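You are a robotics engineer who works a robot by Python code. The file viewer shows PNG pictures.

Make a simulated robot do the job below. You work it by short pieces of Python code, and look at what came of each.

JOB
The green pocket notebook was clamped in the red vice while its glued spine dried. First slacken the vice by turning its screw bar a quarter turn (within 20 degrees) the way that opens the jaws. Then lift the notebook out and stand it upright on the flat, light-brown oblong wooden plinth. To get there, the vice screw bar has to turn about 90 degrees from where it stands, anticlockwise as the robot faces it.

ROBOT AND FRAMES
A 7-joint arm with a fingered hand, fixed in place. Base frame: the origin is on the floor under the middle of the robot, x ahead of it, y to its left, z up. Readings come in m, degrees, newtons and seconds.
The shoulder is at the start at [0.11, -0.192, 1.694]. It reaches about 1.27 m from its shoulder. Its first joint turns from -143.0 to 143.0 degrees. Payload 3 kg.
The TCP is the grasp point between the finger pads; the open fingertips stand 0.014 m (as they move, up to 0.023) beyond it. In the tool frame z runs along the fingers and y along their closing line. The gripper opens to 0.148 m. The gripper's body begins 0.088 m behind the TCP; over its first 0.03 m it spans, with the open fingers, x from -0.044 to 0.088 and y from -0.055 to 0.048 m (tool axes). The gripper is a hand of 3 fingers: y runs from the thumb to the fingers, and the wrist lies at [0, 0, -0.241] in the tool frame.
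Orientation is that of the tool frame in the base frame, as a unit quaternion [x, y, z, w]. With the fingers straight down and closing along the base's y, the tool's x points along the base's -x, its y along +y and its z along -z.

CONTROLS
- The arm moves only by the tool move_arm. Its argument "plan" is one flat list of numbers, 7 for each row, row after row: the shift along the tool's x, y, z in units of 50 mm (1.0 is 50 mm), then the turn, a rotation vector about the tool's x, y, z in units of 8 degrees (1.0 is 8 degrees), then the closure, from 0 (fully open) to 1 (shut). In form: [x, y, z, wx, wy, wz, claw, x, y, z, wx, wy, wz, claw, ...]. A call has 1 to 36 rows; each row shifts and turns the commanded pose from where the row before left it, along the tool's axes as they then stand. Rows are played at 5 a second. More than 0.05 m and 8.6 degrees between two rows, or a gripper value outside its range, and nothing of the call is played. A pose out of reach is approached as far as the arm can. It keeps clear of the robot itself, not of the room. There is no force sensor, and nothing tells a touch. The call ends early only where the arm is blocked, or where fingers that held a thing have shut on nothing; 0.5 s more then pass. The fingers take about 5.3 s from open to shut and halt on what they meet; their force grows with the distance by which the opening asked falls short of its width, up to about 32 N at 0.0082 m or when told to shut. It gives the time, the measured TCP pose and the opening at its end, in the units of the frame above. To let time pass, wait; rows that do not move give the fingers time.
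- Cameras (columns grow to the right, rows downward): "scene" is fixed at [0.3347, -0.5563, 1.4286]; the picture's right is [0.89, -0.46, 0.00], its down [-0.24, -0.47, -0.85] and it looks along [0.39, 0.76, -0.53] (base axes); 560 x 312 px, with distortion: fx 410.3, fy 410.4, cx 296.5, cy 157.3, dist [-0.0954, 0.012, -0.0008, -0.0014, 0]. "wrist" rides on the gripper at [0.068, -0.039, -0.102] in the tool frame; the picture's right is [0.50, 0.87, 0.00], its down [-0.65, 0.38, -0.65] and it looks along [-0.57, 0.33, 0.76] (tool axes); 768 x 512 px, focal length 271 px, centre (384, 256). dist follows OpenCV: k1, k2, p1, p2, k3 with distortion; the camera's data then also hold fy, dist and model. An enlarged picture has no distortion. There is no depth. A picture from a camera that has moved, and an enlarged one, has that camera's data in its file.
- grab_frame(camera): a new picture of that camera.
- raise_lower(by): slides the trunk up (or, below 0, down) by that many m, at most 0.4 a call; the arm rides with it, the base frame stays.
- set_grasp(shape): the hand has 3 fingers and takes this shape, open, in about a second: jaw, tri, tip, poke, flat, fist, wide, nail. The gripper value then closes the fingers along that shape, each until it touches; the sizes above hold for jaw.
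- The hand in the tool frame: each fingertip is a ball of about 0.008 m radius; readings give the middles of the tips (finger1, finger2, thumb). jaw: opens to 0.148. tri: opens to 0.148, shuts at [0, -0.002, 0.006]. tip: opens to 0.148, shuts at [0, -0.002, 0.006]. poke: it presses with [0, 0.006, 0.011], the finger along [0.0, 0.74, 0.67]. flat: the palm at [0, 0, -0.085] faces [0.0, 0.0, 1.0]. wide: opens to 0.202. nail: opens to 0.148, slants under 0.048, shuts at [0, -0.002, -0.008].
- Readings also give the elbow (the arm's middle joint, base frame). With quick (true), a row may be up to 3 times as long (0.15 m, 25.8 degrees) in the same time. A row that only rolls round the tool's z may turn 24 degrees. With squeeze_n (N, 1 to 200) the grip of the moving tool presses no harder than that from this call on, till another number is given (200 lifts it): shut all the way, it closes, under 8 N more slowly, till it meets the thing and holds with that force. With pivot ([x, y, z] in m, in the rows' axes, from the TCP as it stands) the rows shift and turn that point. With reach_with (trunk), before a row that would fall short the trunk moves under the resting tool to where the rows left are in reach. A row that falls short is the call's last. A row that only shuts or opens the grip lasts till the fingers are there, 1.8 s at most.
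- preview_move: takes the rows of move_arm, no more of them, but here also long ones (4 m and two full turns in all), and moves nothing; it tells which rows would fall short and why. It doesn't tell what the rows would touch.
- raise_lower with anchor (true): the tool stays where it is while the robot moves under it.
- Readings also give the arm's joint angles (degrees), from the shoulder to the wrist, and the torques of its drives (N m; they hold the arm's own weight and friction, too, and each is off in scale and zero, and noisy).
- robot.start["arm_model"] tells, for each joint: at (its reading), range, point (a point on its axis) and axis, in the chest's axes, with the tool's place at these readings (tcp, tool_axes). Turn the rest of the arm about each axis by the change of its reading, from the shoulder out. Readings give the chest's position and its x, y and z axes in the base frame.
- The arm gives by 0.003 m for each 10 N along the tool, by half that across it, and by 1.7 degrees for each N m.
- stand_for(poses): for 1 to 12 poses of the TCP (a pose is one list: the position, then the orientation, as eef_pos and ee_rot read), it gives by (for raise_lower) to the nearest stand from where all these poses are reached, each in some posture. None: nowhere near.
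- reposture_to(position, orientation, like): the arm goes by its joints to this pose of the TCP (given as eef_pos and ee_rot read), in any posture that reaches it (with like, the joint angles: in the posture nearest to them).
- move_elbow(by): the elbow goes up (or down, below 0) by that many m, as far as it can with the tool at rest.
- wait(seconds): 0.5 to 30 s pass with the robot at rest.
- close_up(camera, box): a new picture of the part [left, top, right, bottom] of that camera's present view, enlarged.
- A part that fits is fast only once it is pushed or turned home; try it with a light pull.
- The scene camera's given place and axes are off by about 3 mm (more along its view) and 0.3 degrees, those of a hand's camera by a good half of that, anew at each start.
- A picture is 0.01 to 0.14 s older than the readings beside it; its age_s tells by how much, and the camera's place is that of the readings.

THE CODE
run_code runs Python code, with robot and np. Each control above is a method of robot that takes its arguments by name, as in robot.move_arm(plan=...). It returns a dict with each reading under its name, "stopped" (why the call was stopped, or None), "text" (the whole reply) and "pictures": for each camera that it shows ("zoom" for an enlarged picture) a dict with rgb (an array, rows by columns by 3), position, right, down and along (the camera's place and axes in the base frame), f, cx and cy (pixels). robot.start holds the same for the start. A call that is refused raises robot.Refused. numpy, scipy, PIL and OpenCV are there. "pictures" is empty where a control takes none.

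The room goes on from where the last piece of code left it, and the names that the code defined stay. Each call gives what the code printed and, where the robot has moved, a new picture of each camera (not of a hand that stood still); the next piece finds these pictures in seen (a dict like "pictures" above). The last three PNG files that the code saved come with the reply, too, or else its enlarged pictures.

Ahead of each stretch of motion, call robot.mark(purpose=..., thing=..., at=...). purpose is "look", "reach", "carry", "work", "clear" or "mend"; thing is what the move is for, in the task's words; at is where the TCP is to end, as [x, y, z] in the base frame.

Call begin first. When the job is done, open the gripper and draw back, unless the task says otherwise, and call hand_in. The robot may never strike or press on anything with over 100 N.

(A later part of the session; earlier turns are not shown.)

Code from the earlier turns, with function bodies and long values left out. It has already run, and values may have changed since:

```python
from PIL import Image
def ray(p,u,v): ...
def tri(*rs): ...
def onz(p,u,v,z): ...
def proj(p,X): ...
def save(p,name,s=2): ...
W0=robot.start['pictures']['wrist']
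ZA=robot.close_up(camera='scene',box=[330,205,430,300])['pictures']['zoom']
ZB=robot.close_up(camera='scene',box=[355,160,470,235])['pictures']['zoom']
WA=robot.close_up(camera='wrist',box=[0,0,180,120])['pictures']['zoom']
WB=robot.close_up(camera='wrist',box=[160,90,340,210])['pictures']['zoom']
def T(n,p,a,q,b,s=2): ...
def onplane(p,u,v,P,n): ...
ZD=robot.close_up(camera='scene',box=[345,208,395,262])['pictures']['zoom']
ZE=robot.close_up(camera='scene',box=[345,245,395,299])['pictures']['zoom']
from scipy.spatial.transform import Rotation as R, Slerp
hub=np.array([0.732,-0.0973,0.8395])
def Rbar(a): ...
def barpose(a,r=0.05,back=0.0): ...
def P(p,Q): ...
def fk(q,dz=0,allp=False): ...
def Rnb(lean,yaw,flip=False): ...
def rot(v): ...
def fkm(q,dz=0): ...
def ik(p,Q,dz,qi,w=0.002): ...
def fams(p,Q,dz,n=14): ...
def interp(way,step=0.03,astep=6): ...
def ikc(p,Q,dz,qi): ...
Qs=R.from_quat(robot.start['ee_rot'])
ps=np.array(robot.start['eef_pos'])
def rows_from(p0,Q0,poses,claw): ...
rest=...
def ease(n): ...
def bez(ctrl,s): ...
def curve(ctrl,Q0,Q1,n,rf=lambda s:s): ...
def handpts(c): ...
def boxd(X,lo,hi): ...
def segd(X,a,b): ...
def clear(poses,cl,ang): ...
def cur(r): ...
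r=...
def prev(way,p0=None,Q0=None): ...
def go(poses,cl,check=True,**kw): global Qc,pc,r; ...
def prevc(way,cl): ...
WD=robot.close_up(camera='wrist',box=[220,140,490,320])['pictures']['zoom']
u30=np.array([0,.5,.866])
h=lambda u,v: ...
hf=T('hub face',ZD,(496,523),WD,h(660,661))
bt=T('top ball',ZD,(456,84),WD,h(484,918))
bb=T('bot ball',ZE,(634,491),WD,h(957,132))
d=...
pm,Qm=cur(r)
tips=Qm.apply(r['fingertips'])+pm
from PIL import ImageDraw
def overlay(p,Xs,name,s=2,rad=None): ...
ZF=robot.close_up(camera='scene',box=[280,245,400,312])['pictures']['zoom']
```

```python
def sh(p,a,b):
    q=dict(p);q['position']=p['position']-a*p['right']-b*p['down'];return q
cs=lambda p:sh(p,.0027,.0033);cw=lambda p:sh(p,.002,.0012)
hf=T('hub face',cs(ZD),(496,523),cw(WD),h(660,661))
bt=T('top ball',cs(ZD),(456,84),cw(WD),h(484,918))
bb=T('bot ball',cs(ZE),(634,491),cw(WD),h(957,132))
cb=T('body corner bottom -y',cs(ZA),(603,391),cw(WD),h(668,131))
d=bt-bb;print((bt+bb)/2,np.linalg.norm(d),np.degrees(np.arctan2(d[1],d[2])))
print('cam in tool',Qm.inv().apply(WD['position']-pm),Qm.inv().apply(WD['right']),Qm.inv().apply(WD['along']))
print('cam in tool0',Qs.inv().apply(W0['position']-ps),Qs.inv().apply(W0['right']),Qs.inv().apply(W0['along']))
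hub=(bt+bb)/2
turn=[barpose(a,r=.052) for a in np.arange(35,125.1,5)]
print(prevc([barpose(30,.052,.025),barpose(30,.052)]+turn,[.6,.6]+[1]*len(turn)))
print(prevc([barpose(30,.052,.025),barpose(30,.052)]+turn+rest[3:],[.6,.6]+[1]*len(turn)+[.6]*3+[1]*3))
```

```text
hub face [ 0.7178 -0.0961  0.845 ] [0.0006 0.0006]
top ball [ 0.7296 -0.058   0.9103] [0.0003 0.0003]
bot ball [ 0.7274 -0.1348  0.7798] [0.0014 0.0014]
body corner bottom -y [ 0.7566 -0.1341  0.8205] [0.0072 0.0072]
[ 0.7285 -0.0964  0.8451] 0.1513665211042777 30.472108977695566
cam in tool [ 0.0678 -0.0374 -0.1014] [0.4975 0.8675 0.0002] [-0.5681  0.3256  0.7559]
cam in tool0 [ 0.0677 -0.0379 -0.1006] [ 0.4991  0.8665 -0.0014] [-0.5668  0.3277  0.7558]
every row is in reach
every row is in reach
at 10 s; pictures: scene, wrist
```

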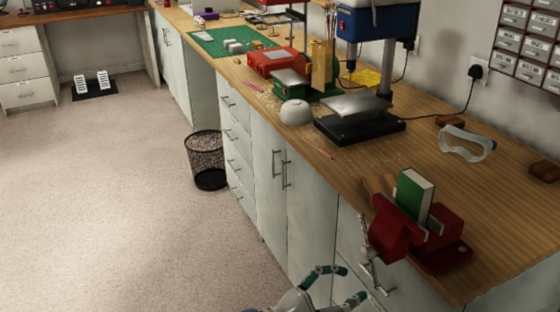

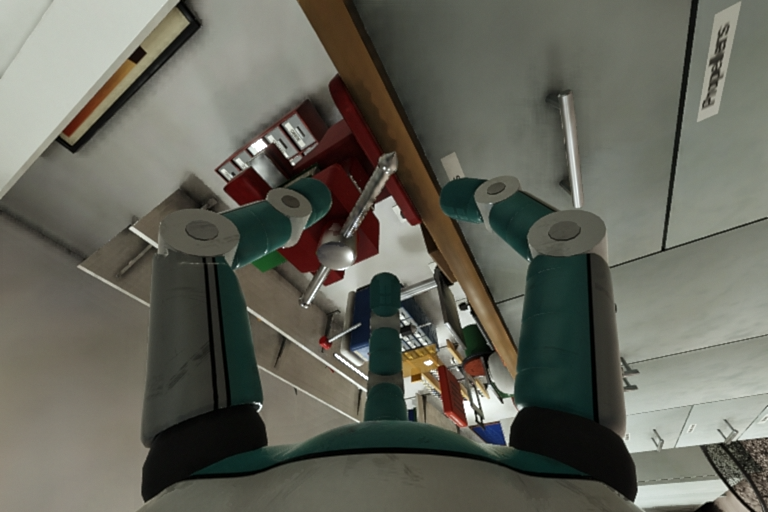

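```python
hub=np.array([0.7287,-0.0962,0.845])
def barpose(a,r=0.05,back=0.0):
    Q=Rbar(a);return hub+Q.apply([r,0.0043,-0.0045-back]),Q
pc,Qc=cur(r)
g,Qg=barpose(30.2)
robot.mark(purpose='reach',thing='vice screw bar',at=[float(v) for v in g])
ok=go(curve([pc,g-[0.03,0,0],g],Qc,Qg,5),0.66)
ZG=robot.close_up(camera='scene',box=[315,235,435,305])['pictures']['zoom']
save(ZG,'a.png')
WE=robot.grab_frame(camera='wrist')['pictures']['wrist']
overlay(cw(WE),[hub+t*u30 for t in (-.0755,-.05,0,.0755)],'b.png',2)
```

```text
max step 0.28 0.0
t: 11.4
eef_pos: [0.7251, -0.1157, 0.801]
ee_rot: [-0.181, 0.683, -0.183, 0.683]
finger_gap: 0.0502
shape: jaw
fingertips: [[0.0282, 0.0168, 0.0057], [-0.0283, 0.0159, 0.0069], [0.0004, -0.0333, 0.0059]]
joint angles: [12.1, -3.3, -11.6, 19.3, -42.1, 7.6, -103.6]
joint torques: [0.11, 8.64, -7.3, 4.34, 0.14, 0.82, 0.07]
elbow: [0.1931, -0.0898, 0.886]
joints allow a turn about the tool's z of: [340.0, -80.0]
trunk travel left (down, up): [-0.662, 0.228]
chest position: [0.0004, -0.0014, 1.4584]
chest axes: [[1.0, 0.0, -0.0007], [0.0, 1.0, 0.0009], [0.0007, -0.0009, 1.0]]
err mm [0.9 1.9 1.4] deg [ 0.36 -0.04 -0.16]
at 11 s; pictures: scene, wrist, a.png, b.png
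```

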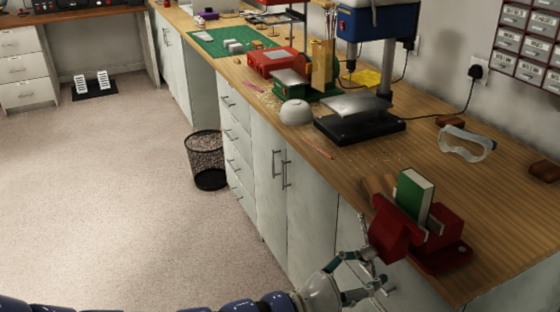

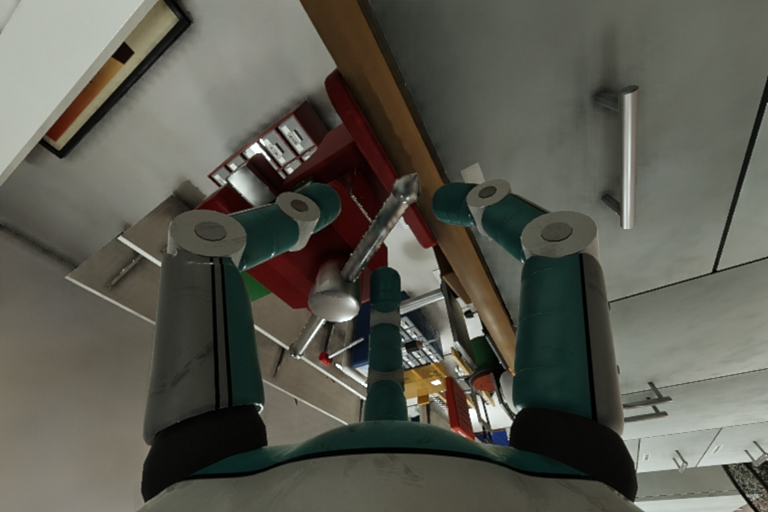

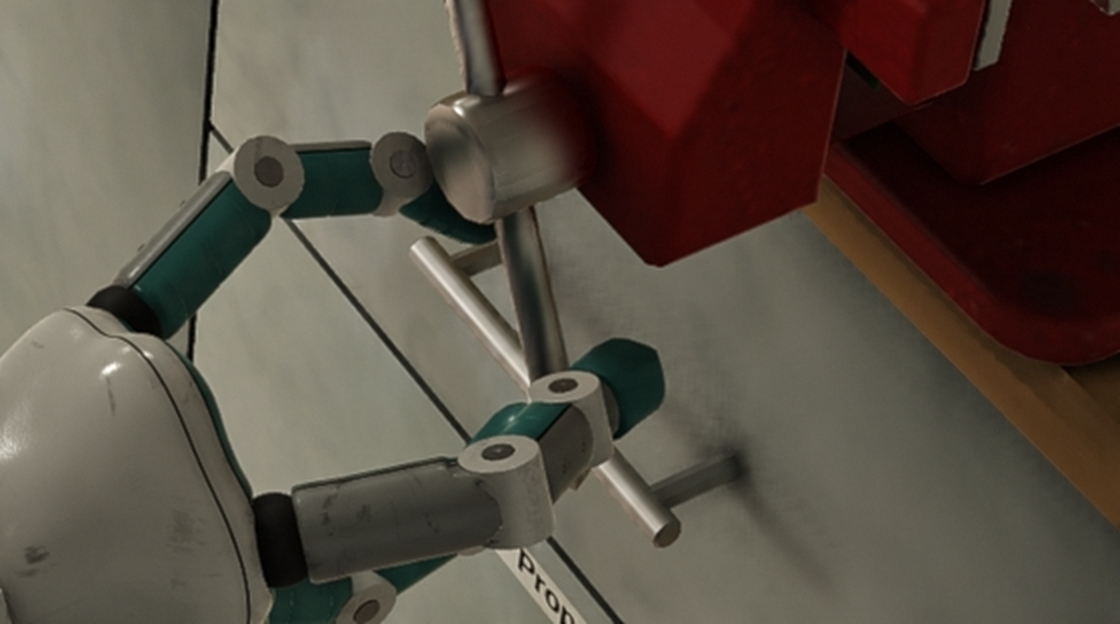

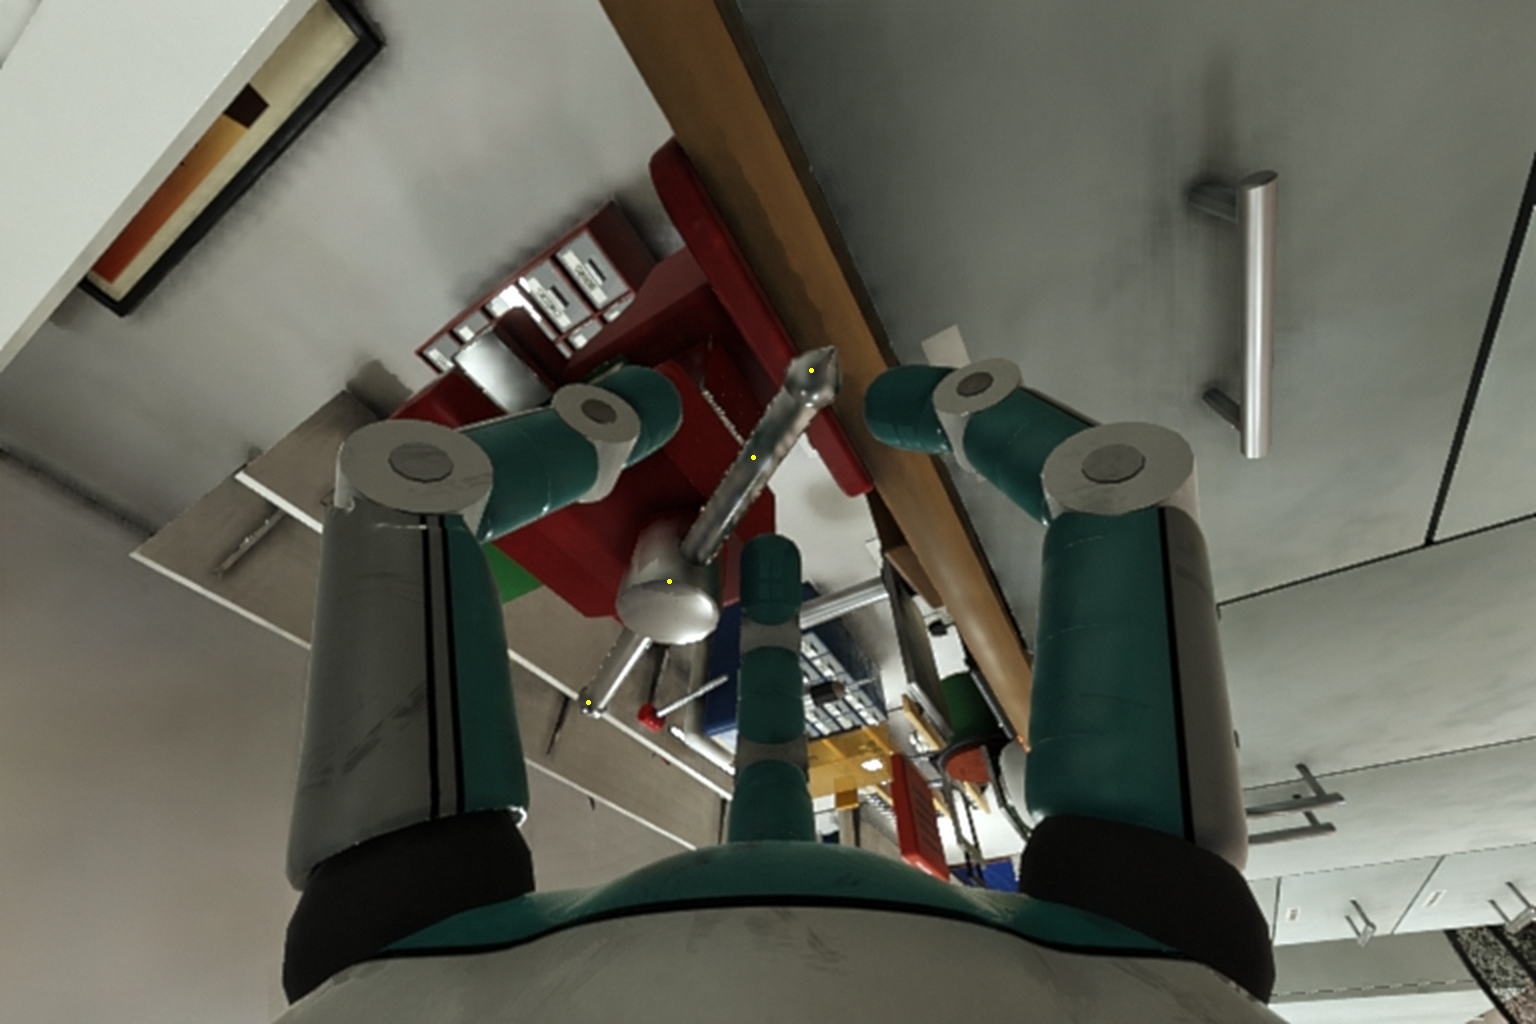

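```python
pc=pc+np.array([0.0008,0.001,0.0006])
turn=[barpose(30.2+90*s,back=0.001*s) for s in ease(20)]
pv=prevc(turn,1.0);print(pv)
if pv.startswith('every'):
    go([(pc,Qc)]*2,1.0,check=False)
    ZG=robot.close_up(camera='scene',box=[315,235,435,305])['pictures']['zoom']
    save(ZG,'a.png')
```

```text
every row is in reach
max step 0.0 0.0
t: 14.3
eef_pos: [0.7257, -0.1153, 0.8011]
ee_rot: [-0.182, 0.684, -0.181, 0.683]
finger_gap: 0.009
shape: jaw
fingertips: [[0.0061, 0.0042, 0.005], [-0.0045, 0.0032, 0.0043], [-0.0003, -0.0142, 0.004]]
joint angles: [12.0, -3.2, -11.5, 19.3, -42.0, 7.5, -103.4]
joint torques: [0.44, -2.06, -4.41, 2.87, 0.27, -0.28, 0.12]
elbow: [0.1956, -0.0923, 0.8863]
joints allow a turn about the tool's z of: [340.0, -80.0]
trunk travel left (down, up): [-0.662, 0.228]
chest position: [0.0018, 0.0004, 1.4584]
chest axes: [[1.0, 0.0, -0.0011], [0.0, 1.0, 0.0008], [0.0011, -0.0008, 1.0]]
err mm [0.7 1.3 0.9] deg [0.46 0.1  0.06]
at 14 s; pictures: scene, wrist, a.png
```

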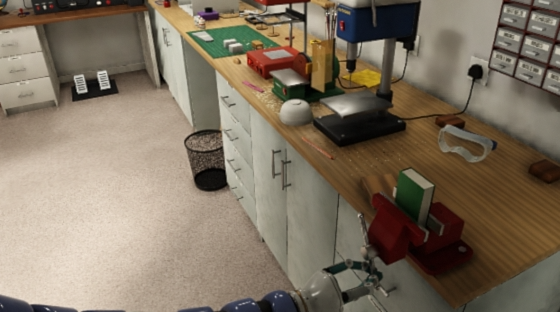

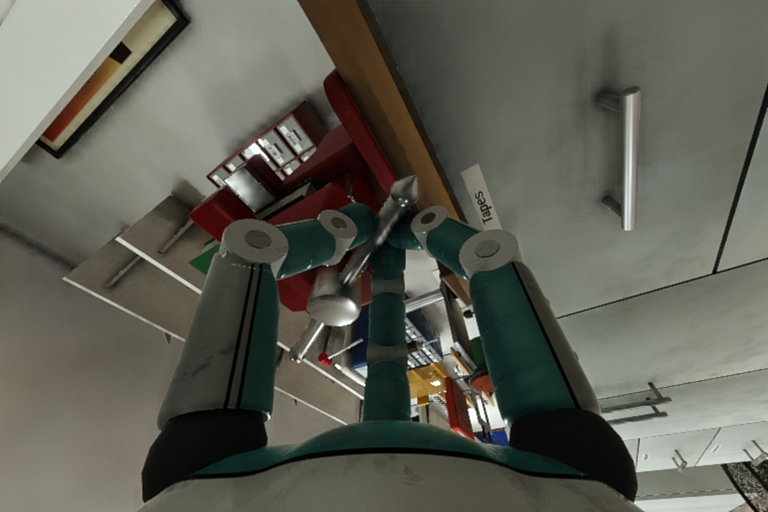

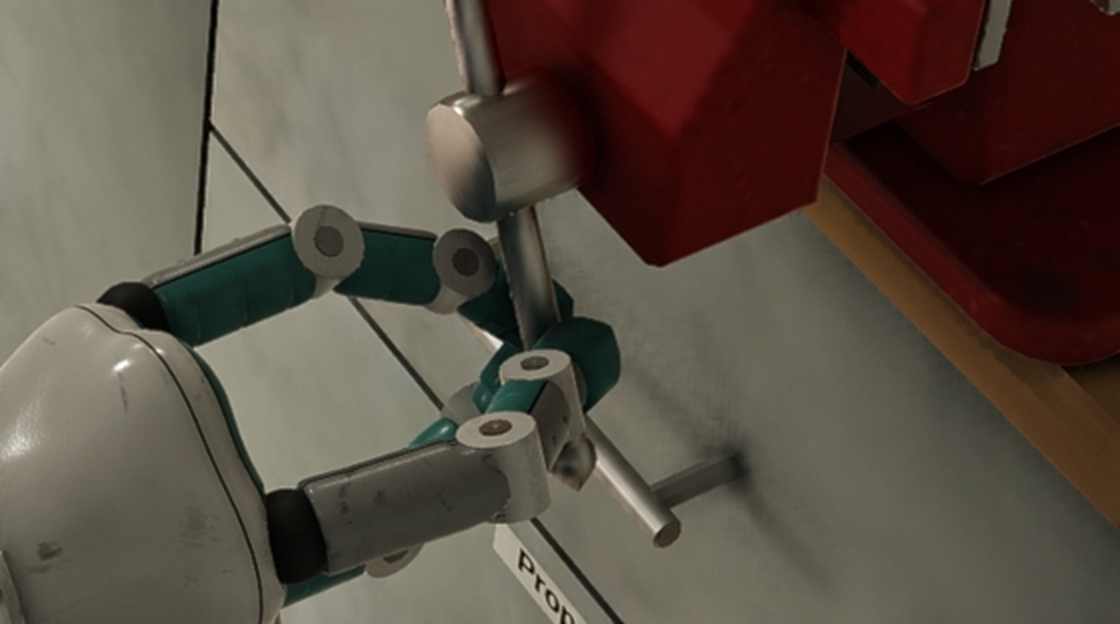

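```python
pc=np.array([0.7255,-0.1160,0.8006])
def about(a):
    Rr=R.from_euler('x',-a,degrees=True);return hub+Rr.apply(pc-hub),Rr*Qc
turn=[about(90*s) for s in ease(24)]
robot.mark(purpose='work',thing='vice screw bar',at=[float(v) for v in turn[-1][0]])
go(turn,1.0)
ZG=robot.close_up(camera='scene',box=[310,160,490,300])['pictures']['zoom']
save(ZG,'a.png')
```

```text
max step 0.08 0.6
t: 19.6
eef_pos: [0.726, -0.1418, 0.8629]
ee_rot: [0.611, -0.357, 0.611, -0.355]
finger_gap: 0.009
shape: jaw
fingertips: [[0.005, 0.0047, 0.0051], [-0.0042, 0.0028, 0.0057], [-0.0003, -0.0142, 0.004]]
joint angles: [10.0, -4.4, -11.8, 23.6, -75.1, 4.9, -158.7]
joint torques: [-2.83, -2.65, -5.86, -4.57, -0.26, 2.44, 0.01]
elbow: [0.1847, -0.0914, 0.9028]
joints allow a turn about the tool's z of: [360.0, -10.0]
trunk travel left (down, up): [-0.662, 0.228]
chest position: [0.001, -0.0008, 1.4572]
chest axes: [[1.0, 0.0, -0.001], [0.0, 1.0, 0.0013], [0.001, -0.0013, 1.0]]
err mm [ 0.5 -1.2 -1.9] deg [ 0.65  0.08 -0.14]
at 20 s; pictures: scene, wrist, a.png
```

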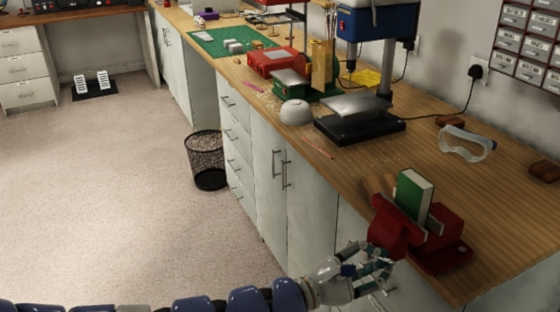

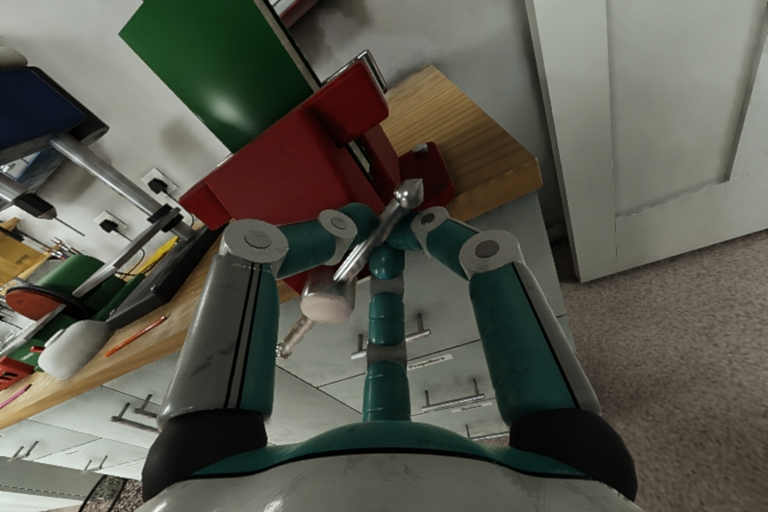

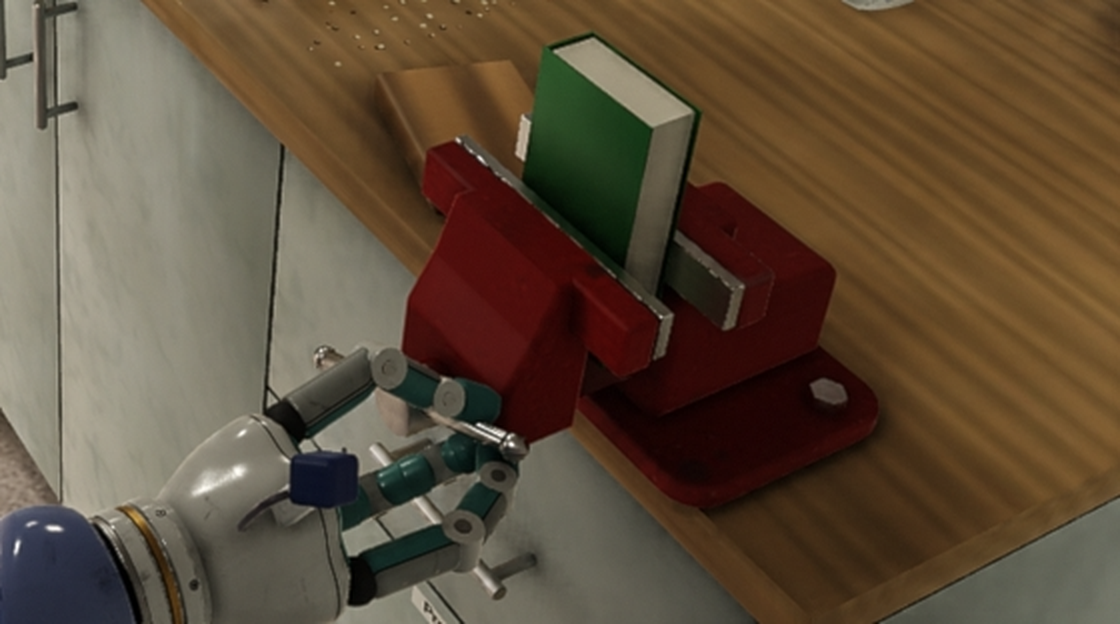

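```python
W2=seen['wrist']
a=onplane(cs(ZG),*h(324,356),hub,[1,0,0]);b=onplane(cs(ZG),*h(514,446),hub,[1,0,0]);d=a-b
print('scene',(a+b)/2,np.linalg.norm(d),np.degrees(np.arctan2(d[1],d[2])))
a=onplane(cw(W2),283,350,hub,[1,0,0]);b=onplane(cw(W2),409,194,hub,[1,0,0]);d=a-b
print('wrist',(a+b)/2,np.linalg.norm(d),np.degrees(np.arctan2(d[1],d[2])))
ZB2=robot.close_up(camera='scene',box=[355,160,470,235])['pictures']['zoom'];save(ZB2,'a.png')
WF=robot.close_up(camera='wrist',box=[100,0,430,220])['pictures']['zoom'];save(WF,'b.png')
```

```text
scene [ 0.7287 -0.0949  0.8436] 0.15172185318237558 115.4429086568114
wrist [ 0.7287 -0.0919  0.8461] 0.14984671837843536 115.5070781491037
at 20 s; pictures: a.png, b.png
```

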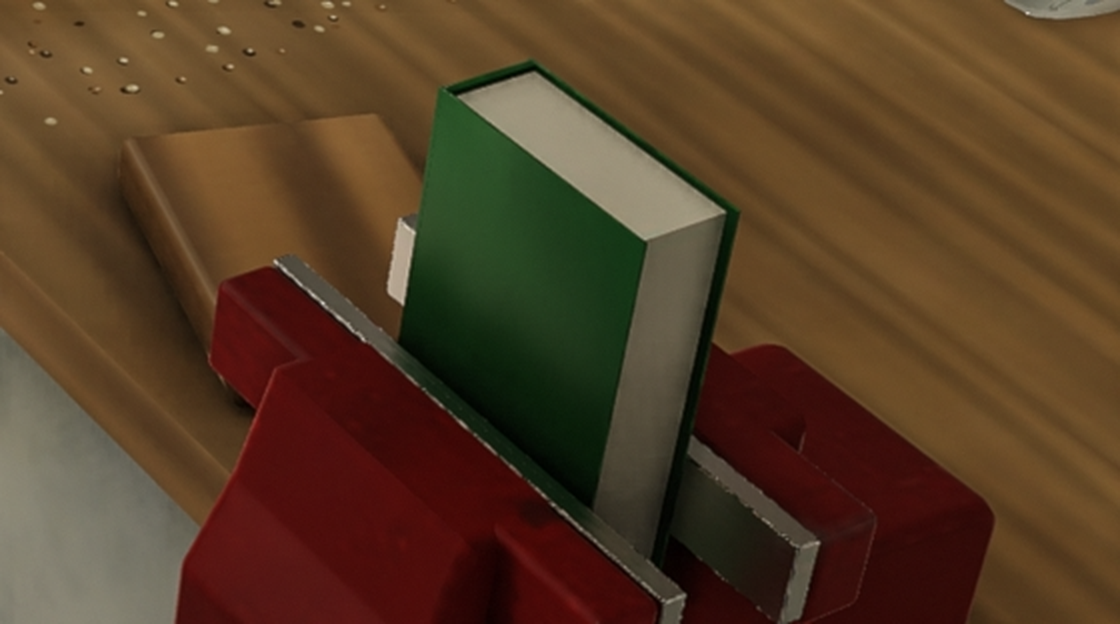

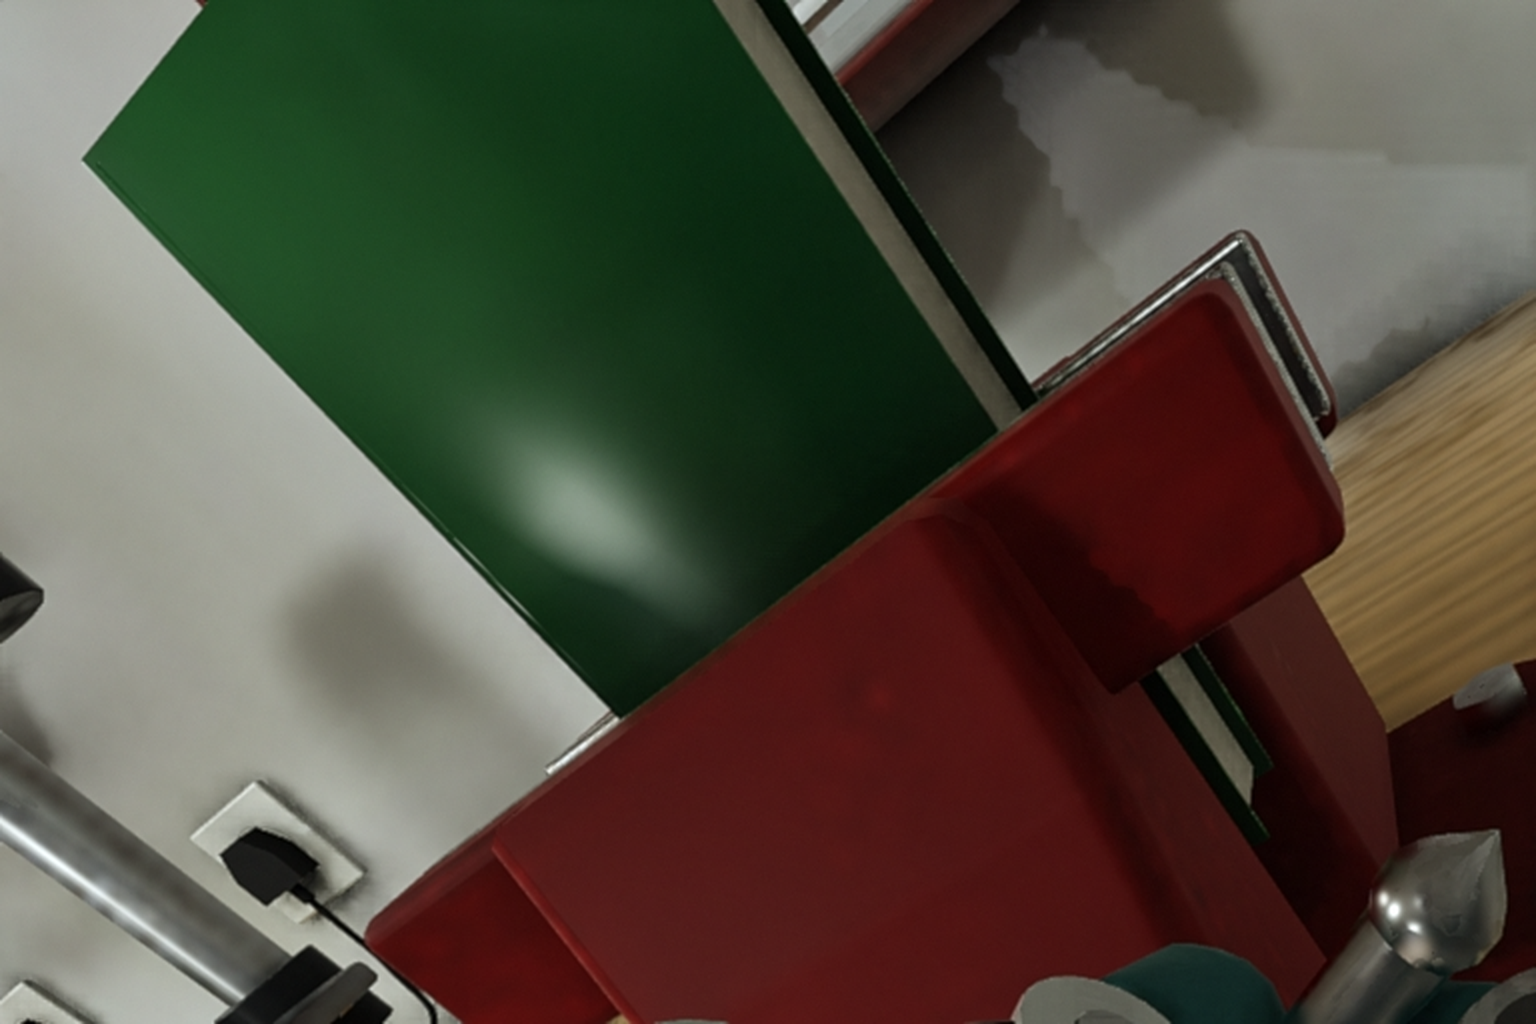

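```python
c1=T('nb top front +y',cs(ZB2),(440,89),cw(WF),h(82,160))
T('rear plate -y top inner',cs(ZB2),(800,547),cw(WF),h(1238,238))
T('front plate -y top front',cs(ZB2),(665,600),cw(WF),h(1222,268))
T('rear plate +y top inner',cs(ZB2),(399,219),cw(WF),h(546,769))
T('rear plate +y top inner (start wrist)',cs(ZB),(399,219),cw(WA),(310,347))
top=[onz(cs(ZB2),*h(u,v),c1[2]) for u,v in [(440,89),(646,242),(740,210),(532,60)]]
print(np.array(top),np.mean(top,0))
print('bottom',onplane(cw(WF),*h(1269,835),c1,[1,0,0]),'top',onplane(cw(WF),*h(82,160),c1,[1,0,0]),onplane(cw(WF),*h(714,0),c1,[1,0,0]),onplane(cw(WF),*h(620,716),c1,[1,0,0]))
print('bottom rear',onplane(cw(WF),*h(1274,765),c1+[.028,0,0],[1,0,0]))
T('plinth FL',cs(ZB),(130,140),cw(WB),(495,343))
T('plinth RL',cs(ZB),(380,114),cw(WB),(378,482))
T('chip',cs(ZB),(51,121),cw(WB),(605,380))
T('chip',cs(ZB),(131,89),cw(WB),(587,451))
print([onplane(cw(WD),*h(u,v),[0.8575,.05,0],[0.957,-.29,0]) for u,v in [(1186,645),(1322,810)]])
```

```text
nb top front +y [ 0.8051 -0.0612  0.9952] [0.0022 0.0022]
rear plate -y top inner [ 0.8376 -0.1641  0.923 ] [0.0026 0.0026]
front plate -y top front [ 0.7978 -0.164   0.9231] [0.0024 0.0024]
rear plate +y top inner [ 0.8345 -0.024   0.9235] [0.0019 0.0019]
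rear plate +y top inner (start wrist) [ 0.8353 -0.0251  0.9223] [0.0007 0.0007]
[[ 0.8059 -0.0635  0.9952]
 [ 0.8071 -0.132   0.9952]
 [ 0.8341 -0.1324  0.9952]
 [ 0.8334 -0.0637  0.9952]] [ 0.8201 -0.0979  0.9952]
bottom [ 0.8051 -0.1289  0.8624] top [ 0.8051 -0.0586  0.9962] [ 0.8051 -0.1285  0.9698] [ 0.8051 -0.0592  0.9247]
bottom rear [ 0.8331 -0.1287  0.8619]
plinth FL [0.8906 0.162  0.8135] [0.0024 0.0024]
plinth RL [0.9735 0.1365 0.8142] [0.001 0.001]
chip [0.8911 0.2036 0.7968] [0.0004 0.0004]
chip [0.9263 0.2074 0.7967] [0.0004 0.0004]
[array([0.8587, 0.0541, 0.8196]), array([0.8915, 0.1623, 0.8183])]
at 20 s; pictures: none, as the robot has not moved
```

```python
nbc=np.array([0.820,-0.0955,0.963])   # grip point on the notebook
plc=np.array([0.9155,0.093,0.816])
def tcp_for(G,Q): return np.array(G)-Q.apply([0,-0.0073,0.006])
pb=pc-np.array([0.035,0,0])
for flip in (False,True):
  for lean in (15,22,30):
    for yaw in (-17,-45,-65):
        N=Rnb(lean,0,flip);N2=Rnb(lean,yaw,flip);g=tcp_for(nbc,N);g2=tcp_for(plc+[0,0,.101],N2)
        way=[(pb,Qc),(g-N.apply([0,0,.075]),N),(g,N),(g+[0,0,.085],N),(g2+[0,0,.1],N2),(g2,N2)]
        print(flip,lean,yaw,prevc(way,1.0))
```

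```text
False 15 -17 would fall short: row 2, 4 (row 2: joint 3, 6 at its end (1 is at the shoulder); short by 0.008 m and 3.0 degrees; another posture of the arm reaches 
False 15 -45 would fall short: row 2, 4 (row 2: joint 3, 6 at its end (1 is at the shoulder); short by 0.008 m and 3.0 degrees; another posture of the arm reaches 
False 15 -65 would fall short: row 2, 4 (row 2: joint 3, 6 at its end (1 is at the shoulder); short by 0.008 m and 3.0 degrees; another posture of the arm reaches 
False 22 -17 would fall short: row 4 (row 4: joint 3, 6 at its end (1 is at the shoulder); short by 0.014 m and 0.0 degrees; another posture of the arm reaches the
False 22 -45 would fall short: row 4 (row 4: joint 3, 6 at its end (1 is at the shoulder); short by 0.014 m and 0.0 degrees; another posture of the arm reaches the
False 22 -65 would fall short: row 4 (row 4: joint 3, 6 at its end (1 is at the shoulder); short by 0.014 m and 0.0 degrees; another posture of the arm reaches the
False 30 -17 every row is in reach
False 30 -45 every row is in reach
False 30 -65 every row is in reach
True 15 -17 would fall short: row 2, 4 (row 2: joint 3, 6 at its end (1 is at the shoulder); short by 0.006 m and 4.0 degrees; another posture of the arm reaches 
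True 15 -45 would fall short: row 2, 4 (row 2: joint 3, 6 at its end (1 is at the shoulder); short by 0.006 m and 4.0 degrees; another posture of the arm reaches 
True 15 -65 would fall short: row 2, 4 (row 2: joint 3, 6 at its end (1 is at the shoulder); short by 0.006 m and 4.0 degrees; another posture of the arm reaches 
True 22 -17 would fall short: row 4 (row 4: joint 3, 6, 7 at its end (1 is at the shoulder); short by 0.009 m and 1.0 degrees; another posture of the arm reaches 
True 22 -45 would fall short: row 4 (row 4: joint 3, 6, 7 at its end (1 is at the shoulder); short by 0.009 m and 1.0 degrees; another posture of the arm reaches 
True 22 -65 would fall short: row 4 (row 4: joint 3, 6, 7 at its end (1 is at the shoulder); short by 0.009 m and 1.0 degrees; another posture of the arm reaches 
True 30 -17 every row is in reach
True 30 -45 every row is in reach
True 30 -65 every row is in reach
at 20 s; pictures: scene, wrist
```

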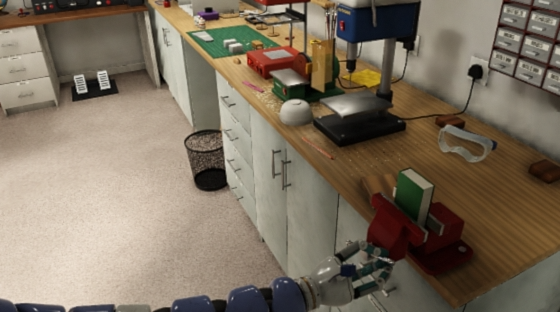

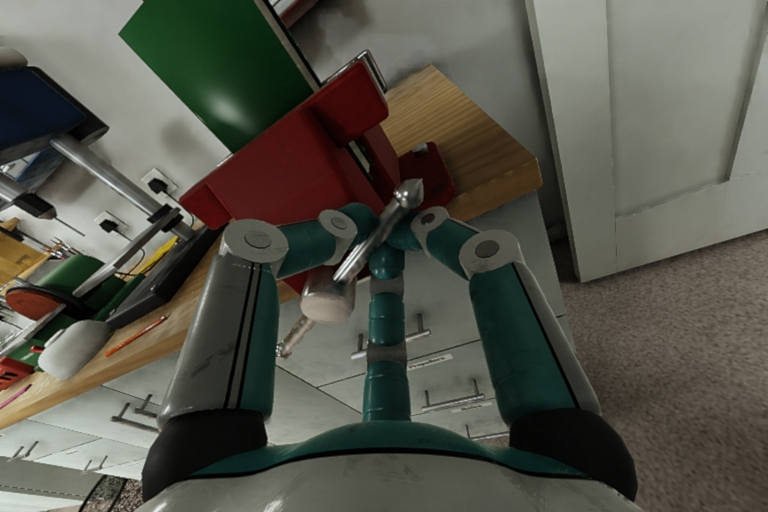

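```python
def handpts(c):
    r=0.008+0.074*(1-c);L=[]
    for d in ([.866,.5],[-.866,.5],[0,-1]):
        d=np.array(d)
        for rr,z,rad in ((r,0.007,.0095),(r*.9+.014,-.010,.012),(r*.7+.031,-.04,.014),(r*.35+.035,-.065,.014),(.04,-.09,.016)): L.append([*(d*rr),z,rad])
    L+=[[.068,-.039,-.11,.025],[0,0,-.135,.052],[0,0,-.2,.05],[0,0,-.26,.05]]
    return np.array(L)
def clear(poses,cl,ang=115.5):
    u=np.array([0,np.sin(np.radians(ang)),np.cos(np.radians(ang))]);res=[]
    for (p,Q),c in zip(poses,cl):
        H=handpts(c);X=Q.apply(H[:,:3])+p;r=H[:,3]
        res.append([(segd(X,hub-.08*u,hub+.08*u)-.006-r).min(),(segd(X,hub,hub+[.02,0,0])-.016-r).min(),(boxd(X,[.747,-.133,.82],[.81,-.058,.923])-r).min(),(boxd(X,[.783,-.167,.895],[.87,-.023,.924])-r).min(),(boxd(X,[.805,-.132,.86],[.835,-.06,.997])-r).min()])
    return np.array(res)
nbc=np.array([0.820,-0.0955,0.966])
N=Rnb(30,0);g=tcp_for(nbc,N);pg=g-N.apply([0,0,.06])
path=curve([pc,pc+[-.085,0,0],[0.66,-.15,.98],[0.76,-.16,1.09],pg-N.apply([0,0,.04]),pg],Qc,N,24,lambda s:np.clip((s-.08)/.87,0,1))
cl=[0.65]*4+[0.42]*20
C=clear(path,cl)
for (p,Q),c in zip(path,C): print(p,c.round(3))
print(clear(curve([pg,g],N,N,5),[.42]*5).round(3))
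print(prevc([(pc,Qc)]+path,[.65]+cl))
N2=Rnb(30,-16.5);g2=tcp_for(plc+[0,0,.104],N2)
print(prevc([(pc,Qc)]+path+[(g,N),(g+[0,0,.085],N),(g2+[0,0,.1],N2),(g2,N2)],[.65]+cl+[.42,1,1,1]))
```

```text
[ 0.7168 -0.1406  0.8653] [0.001 0.004 0.014 0.05  0.072]
[ 0.7074 -0.1408  0.8674] [0.004 0.007 0.023 0.059 0.081]
[ 0.6981 -0.1412  0.8715] [0.01  0.011 0.032 0.068 0.09 ]
[ 0.6898 -0.1417  0.8784] [0.017 0.018 0.039 0.075 0.097]
[ 0.6835 -0.1425  0.8881] [0.029 0.022 0.042 0.077 0.099]
[ 0.6797 -0.1435  0.9007] [0.036 0.031 0.045 0.079 0.099]
[ 0.6789 -0.1447  0.916 ] [0.043 0.041 0.05  0.081 0.096]
[ 0.6813 -0.1461  0.9333] [0.05  0.052 0.057 0.083 0.09 ]
[ 0.6868 -0.1474  0.9519] [0.059 0.066 0.064 0.087 0.08 ]
[ 0.6953 -0.1487  0.9709] [0.07  0.082 0.06  0.086 0.069]
[ 0.7062 -0.1497  0.9894] [0.081 0.099 0.062 0.085 0.06 ]
[ 0.7189 -0.1505  1.0063] [0.093 0.116 0.068 0.085 0.054]
[ 0.7326 -0.1507  1.0209] [0.105 0.132 0.077 0.086 0.052]
[ 0.7467 -0.1505  1.0326] [0.115 0.147 0.088 0.088 0.053]
[ 0.7603 -0.1497  1.0411] [0.123 0.16  0.099 0.089 0.056]
[ 0.7729 -0.1484  1.0463] [0.128 0.17  0.101 0.09  0.057]
[ 0.784  -0.1465  1.0483] [0.132 0.172 0.101 0.089 0.055]
[ 0.7932 -0.1442  1.0477] [0.132 0.171 0.098 0.087 0.05 ]
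[ 0.8005 -0.1416  1.045 ] [0.131 0.167 0.094 0.083 0.045]
[ 0.8058 -0.1388  1.041 ] [0.128 0.163 0.089 0.079 0.04 ]
[ 0.8094 -0.1359  1.0362] [0.125 0.157 0.083 0.074 0.035]
[ 0.8115 -0.1331  1.0313] [0.121 0.152 0.078 0.07  0.03 ]
[ 0.8125 -0.1306  1.0269] [0.117 0.147 0.073 0.065 0.028]
[ 0.8127 -0.1285  1.0232] [0.114 0.143 0.069 0.062 0.025]
[[0.108 0.135 0.06  0.054 0.022]
 [0.098 0.122 0.046 0.042 0.017]
 [0.089 0.107 0.032 0.029 0.011]
 [0.082 0.094 0.019 0.017 0.008]
 [0.076 0.086 0.011 0.01  0.008]]
would fall short: row 11, 12, 13, 14, 15, 16 (row 11: joint 4 at its end (1 is at the shoulder); short by 0.007 m and 2.0 degrees; another posture of 
would fall short: row 11, 12, 13, 14, 15 (row 11: joint 4 at its end (1 is at the shoulder); short by 0.007 m and 2.0 degrees; another posture of the
at 20 s; pictures: scene, wrist
```

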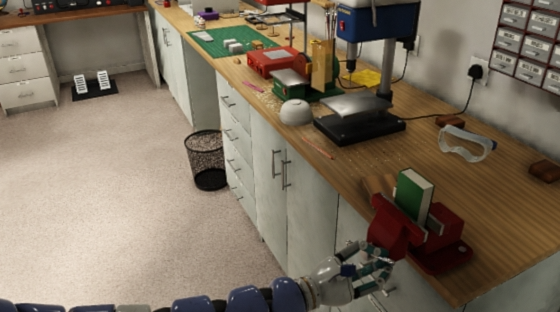

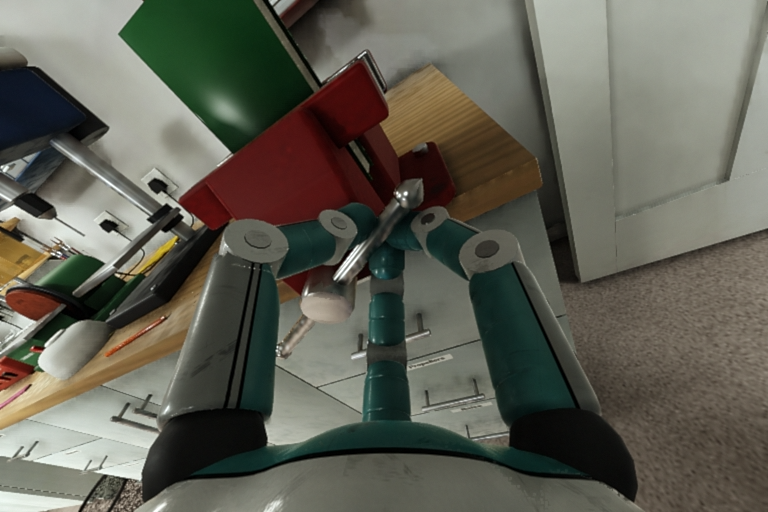

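```python
opts={}
off=Qc.apply([0,.004,0])
b1=pc+off*.7+[-.006,0,0];b2=pc+off+[-.018,0,0]
for x2 in (0.69,0.71,0.73):
  for pw in (0.8,1.0,1.4):
    path=[(b1,Qc),(b2,Qc)]+curve([b2,b2+[-.05,0,0],[x2,-.15,.95],[0.78,-.15,1.06],pg-N.apply([0,0,.025]),pg],Qc,N,22,lambda s:np.clip((s-.04)/.92,0,1)**pw)
    cl=[0.6]*5+[0.42]*19
    opts[x2,pw]=path
    rows=np.array(rows_from(pc,Qc,path,0)).reshape(-1,7)
    print(x2,pw,np.linalg.norm(rows[:,3:6],axis=1).max().round(2),clear(path,cl)[3:].min(0).round(3),prevc([(pc,Qc)]+path+[(g,N),(g+[0,0,.085],N),(g2+[0,0,.1],N2),(g2,N2)],[.6]+cl+[.42,1,1,1]))
```

```text
0.69 0.8 0.8 [0.017 0.015 0.025 0.054 0.019] every row is in reach
0.69 1.0 0.82 [0.017 0.015 0.031 0.058 0.024] every row is in reach
0.69 1.4 0.94 [0.017 0.015 0.029 0.058 0.025] every row is in reach
0.71 0.8 0.8 [0.017 0.015 0.021 0.05  0.015] every row is in reach
0.71 1.0 0.82 [0.016 0.015 0.027 0.053 0.02 ] every row is in reach
0.71 1.4 0.94 [0.016 0.014 0.023 0.054 0.025] every row is in reach
0.73 0.8 0.8 [0.017 0.014 0.017 0.045 0.011] every row is in reach
0.73 1.0 0.82 [0.016 0.014 0.023 0.049 0.016] every row is in reach
0.73 1.4 0.94 [0.015 0.012 0.016 0.049 0.024] every row is in reach
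at 20 s; pictures: scene, wrist
```

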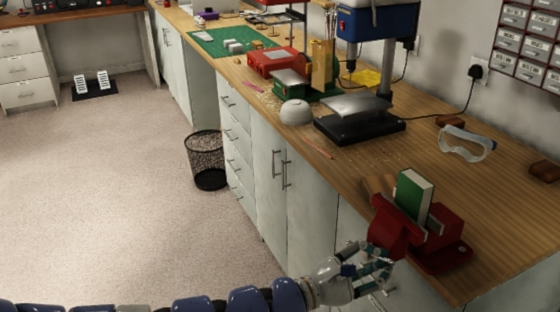

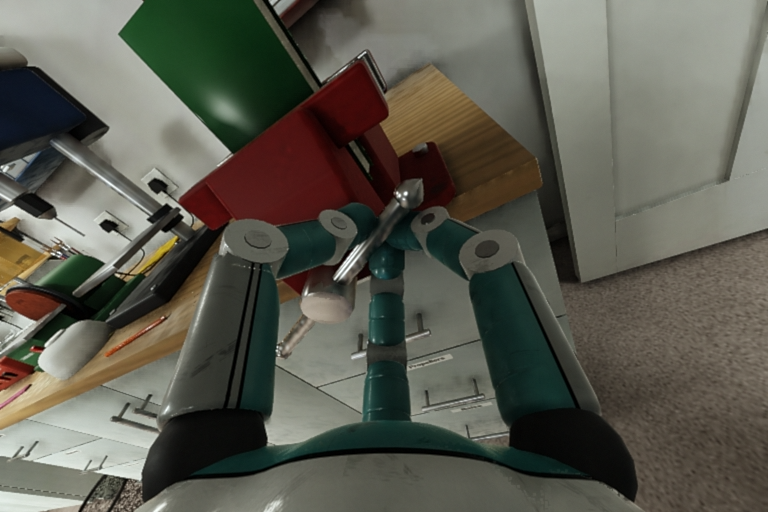

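```python
robot.mark(purpose='clear',thing='vice screw bar',at=[float(v) for v in pc])
go([(pc,Qc)]*2,0.62,check=False)
if r['finger_gap']>0.045:
    robot.mark(purpose='reach',thing='green pocket notebook',at=[float(v) for v in g])
    go(opts[0.69,1.0],[0.62]*5+[0.42]*19)
ZG=robot.close_up(camera='scene',box=[310,120,520,300])['pictures']['zoom']
pm,Qm=cur(r);tips=Qm.apply(r['fingertips'])+pm
overlay(cs(ZG),tips,'a.png',2,.008)
```

```text
max step 0.0 0.0
t: 21.1
eef_pos: [0.7239, -0.1406, 0.8643]
ee_rot: [0.611, -0.356, 0.612, -0.355]
finger_gap: 0.0578
shape: jaw
fingertips: [[0.0318, 0.0179, 0.0055], [-0.0322, 0.0189, 0.0063], [0.0006, -0.0353, 0.0066]]
joint angles: [10.1, -4.5, -11.9, 23.6, -75.2, 5.0, -159.0]
joint torques: [0.52, 9.0, -6.49, 5.7, 0.26, 0.21, 0.09]
elbow: [0.1852, -0.0959, 0.903]
joints allow a turn about the tool's z of: [360.0, -10.0]
trunk travel left (down, up): [-0.662, 0.228]
chest position: [0.0005, -0.0003, 1.4572]
chest axes: [[1.0, 0.0, -0.0006], [0.0, 1.0, 0.001], [0.0006, -0.001, 1.0]]
err mm [-1.6  0.  -0.5] deg [ 0.54 -0.03 -0.11]
max step 0.44 0.82
t: 27.3
eef_pos: [0.8128, -0.1299, 1.0234]
ee_rot: [0.684, -0.682, -0.186, -0.183]
finger_gap: 0.0855
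shape: jaw
fingertips: [[0.0435, 0.0263, 0.0063], [-0.0433, 0.025, 0.0062], [-0.0001, -0.0507, 0.0058]]
joint angles: [-21.9, 16.5, 28.1, 15.6, 73.4, -39.4, -167.5]
joint torques: [0.95, 20.45, 4.78, 2.19, 1.17, -0.16, 0.15]
elbow: [0.558, -0.3034, 1.2111]
joints allow a turn about the tool's z of: [340.0, 0.0]
trunk travel left (down, up): [-0.662, 0.228]
chest position: [0.0025, -0.0024, 1.4598]
chest axes: [[1.0, 0.0, -0.002], [0.0, 1.0, 0.0014], [0.002, -0.0014, 1.0]]
err mm [ 0.1 -1.4  0.2] deg [0.23 0.19 0.22]
at 27 s; pictures: scene, wrist, a.png
```

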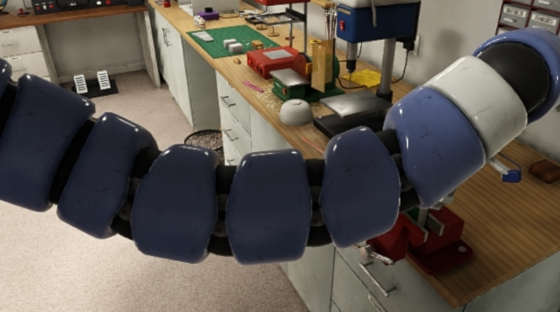

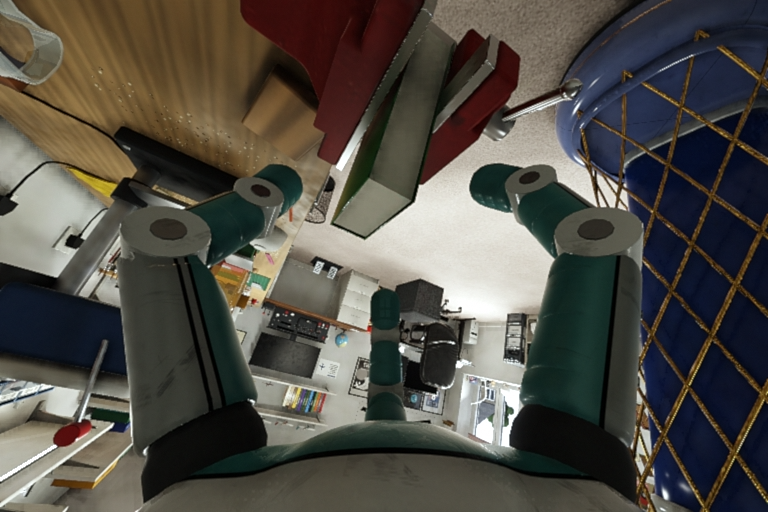

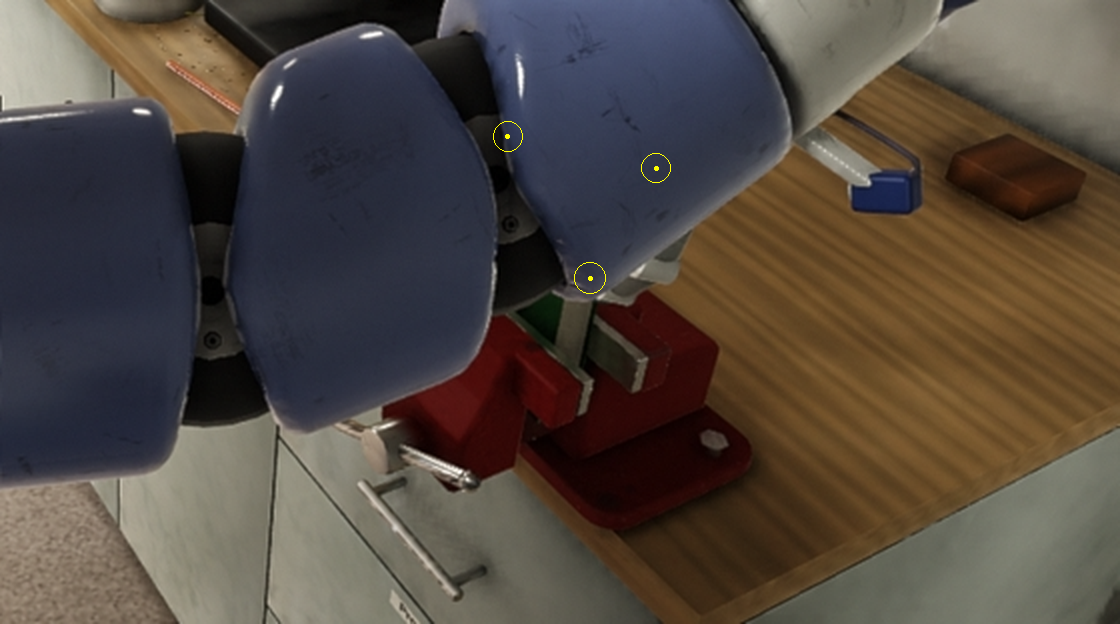

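```python
WG=robot.close_up(camera='wrist',box=[200,0,584,256])['pictures']['zoom']
corn=[[x,y,z] for x in (.806,.834) for y in (-.130,-.061) for z in (.862,.996)]
plcorn=[[.889,.163,.816],[.975,.137,.816],[.856,.049,.816],[.942,.023,.816]]
overlay(cw(WG),corn+plcorn,'a.png',2)
b=onplane(cs(ZG),*h(468,481),hub-[.001,0,0],[1,0,0]);d=hub-b;print(b,np.degrees(np.arctan2(d[1],d[2])))
```

```text
[ 0.7277 -0.1631  0.8771] 115.6646543438734
at 27 s; pictures: a.png
```

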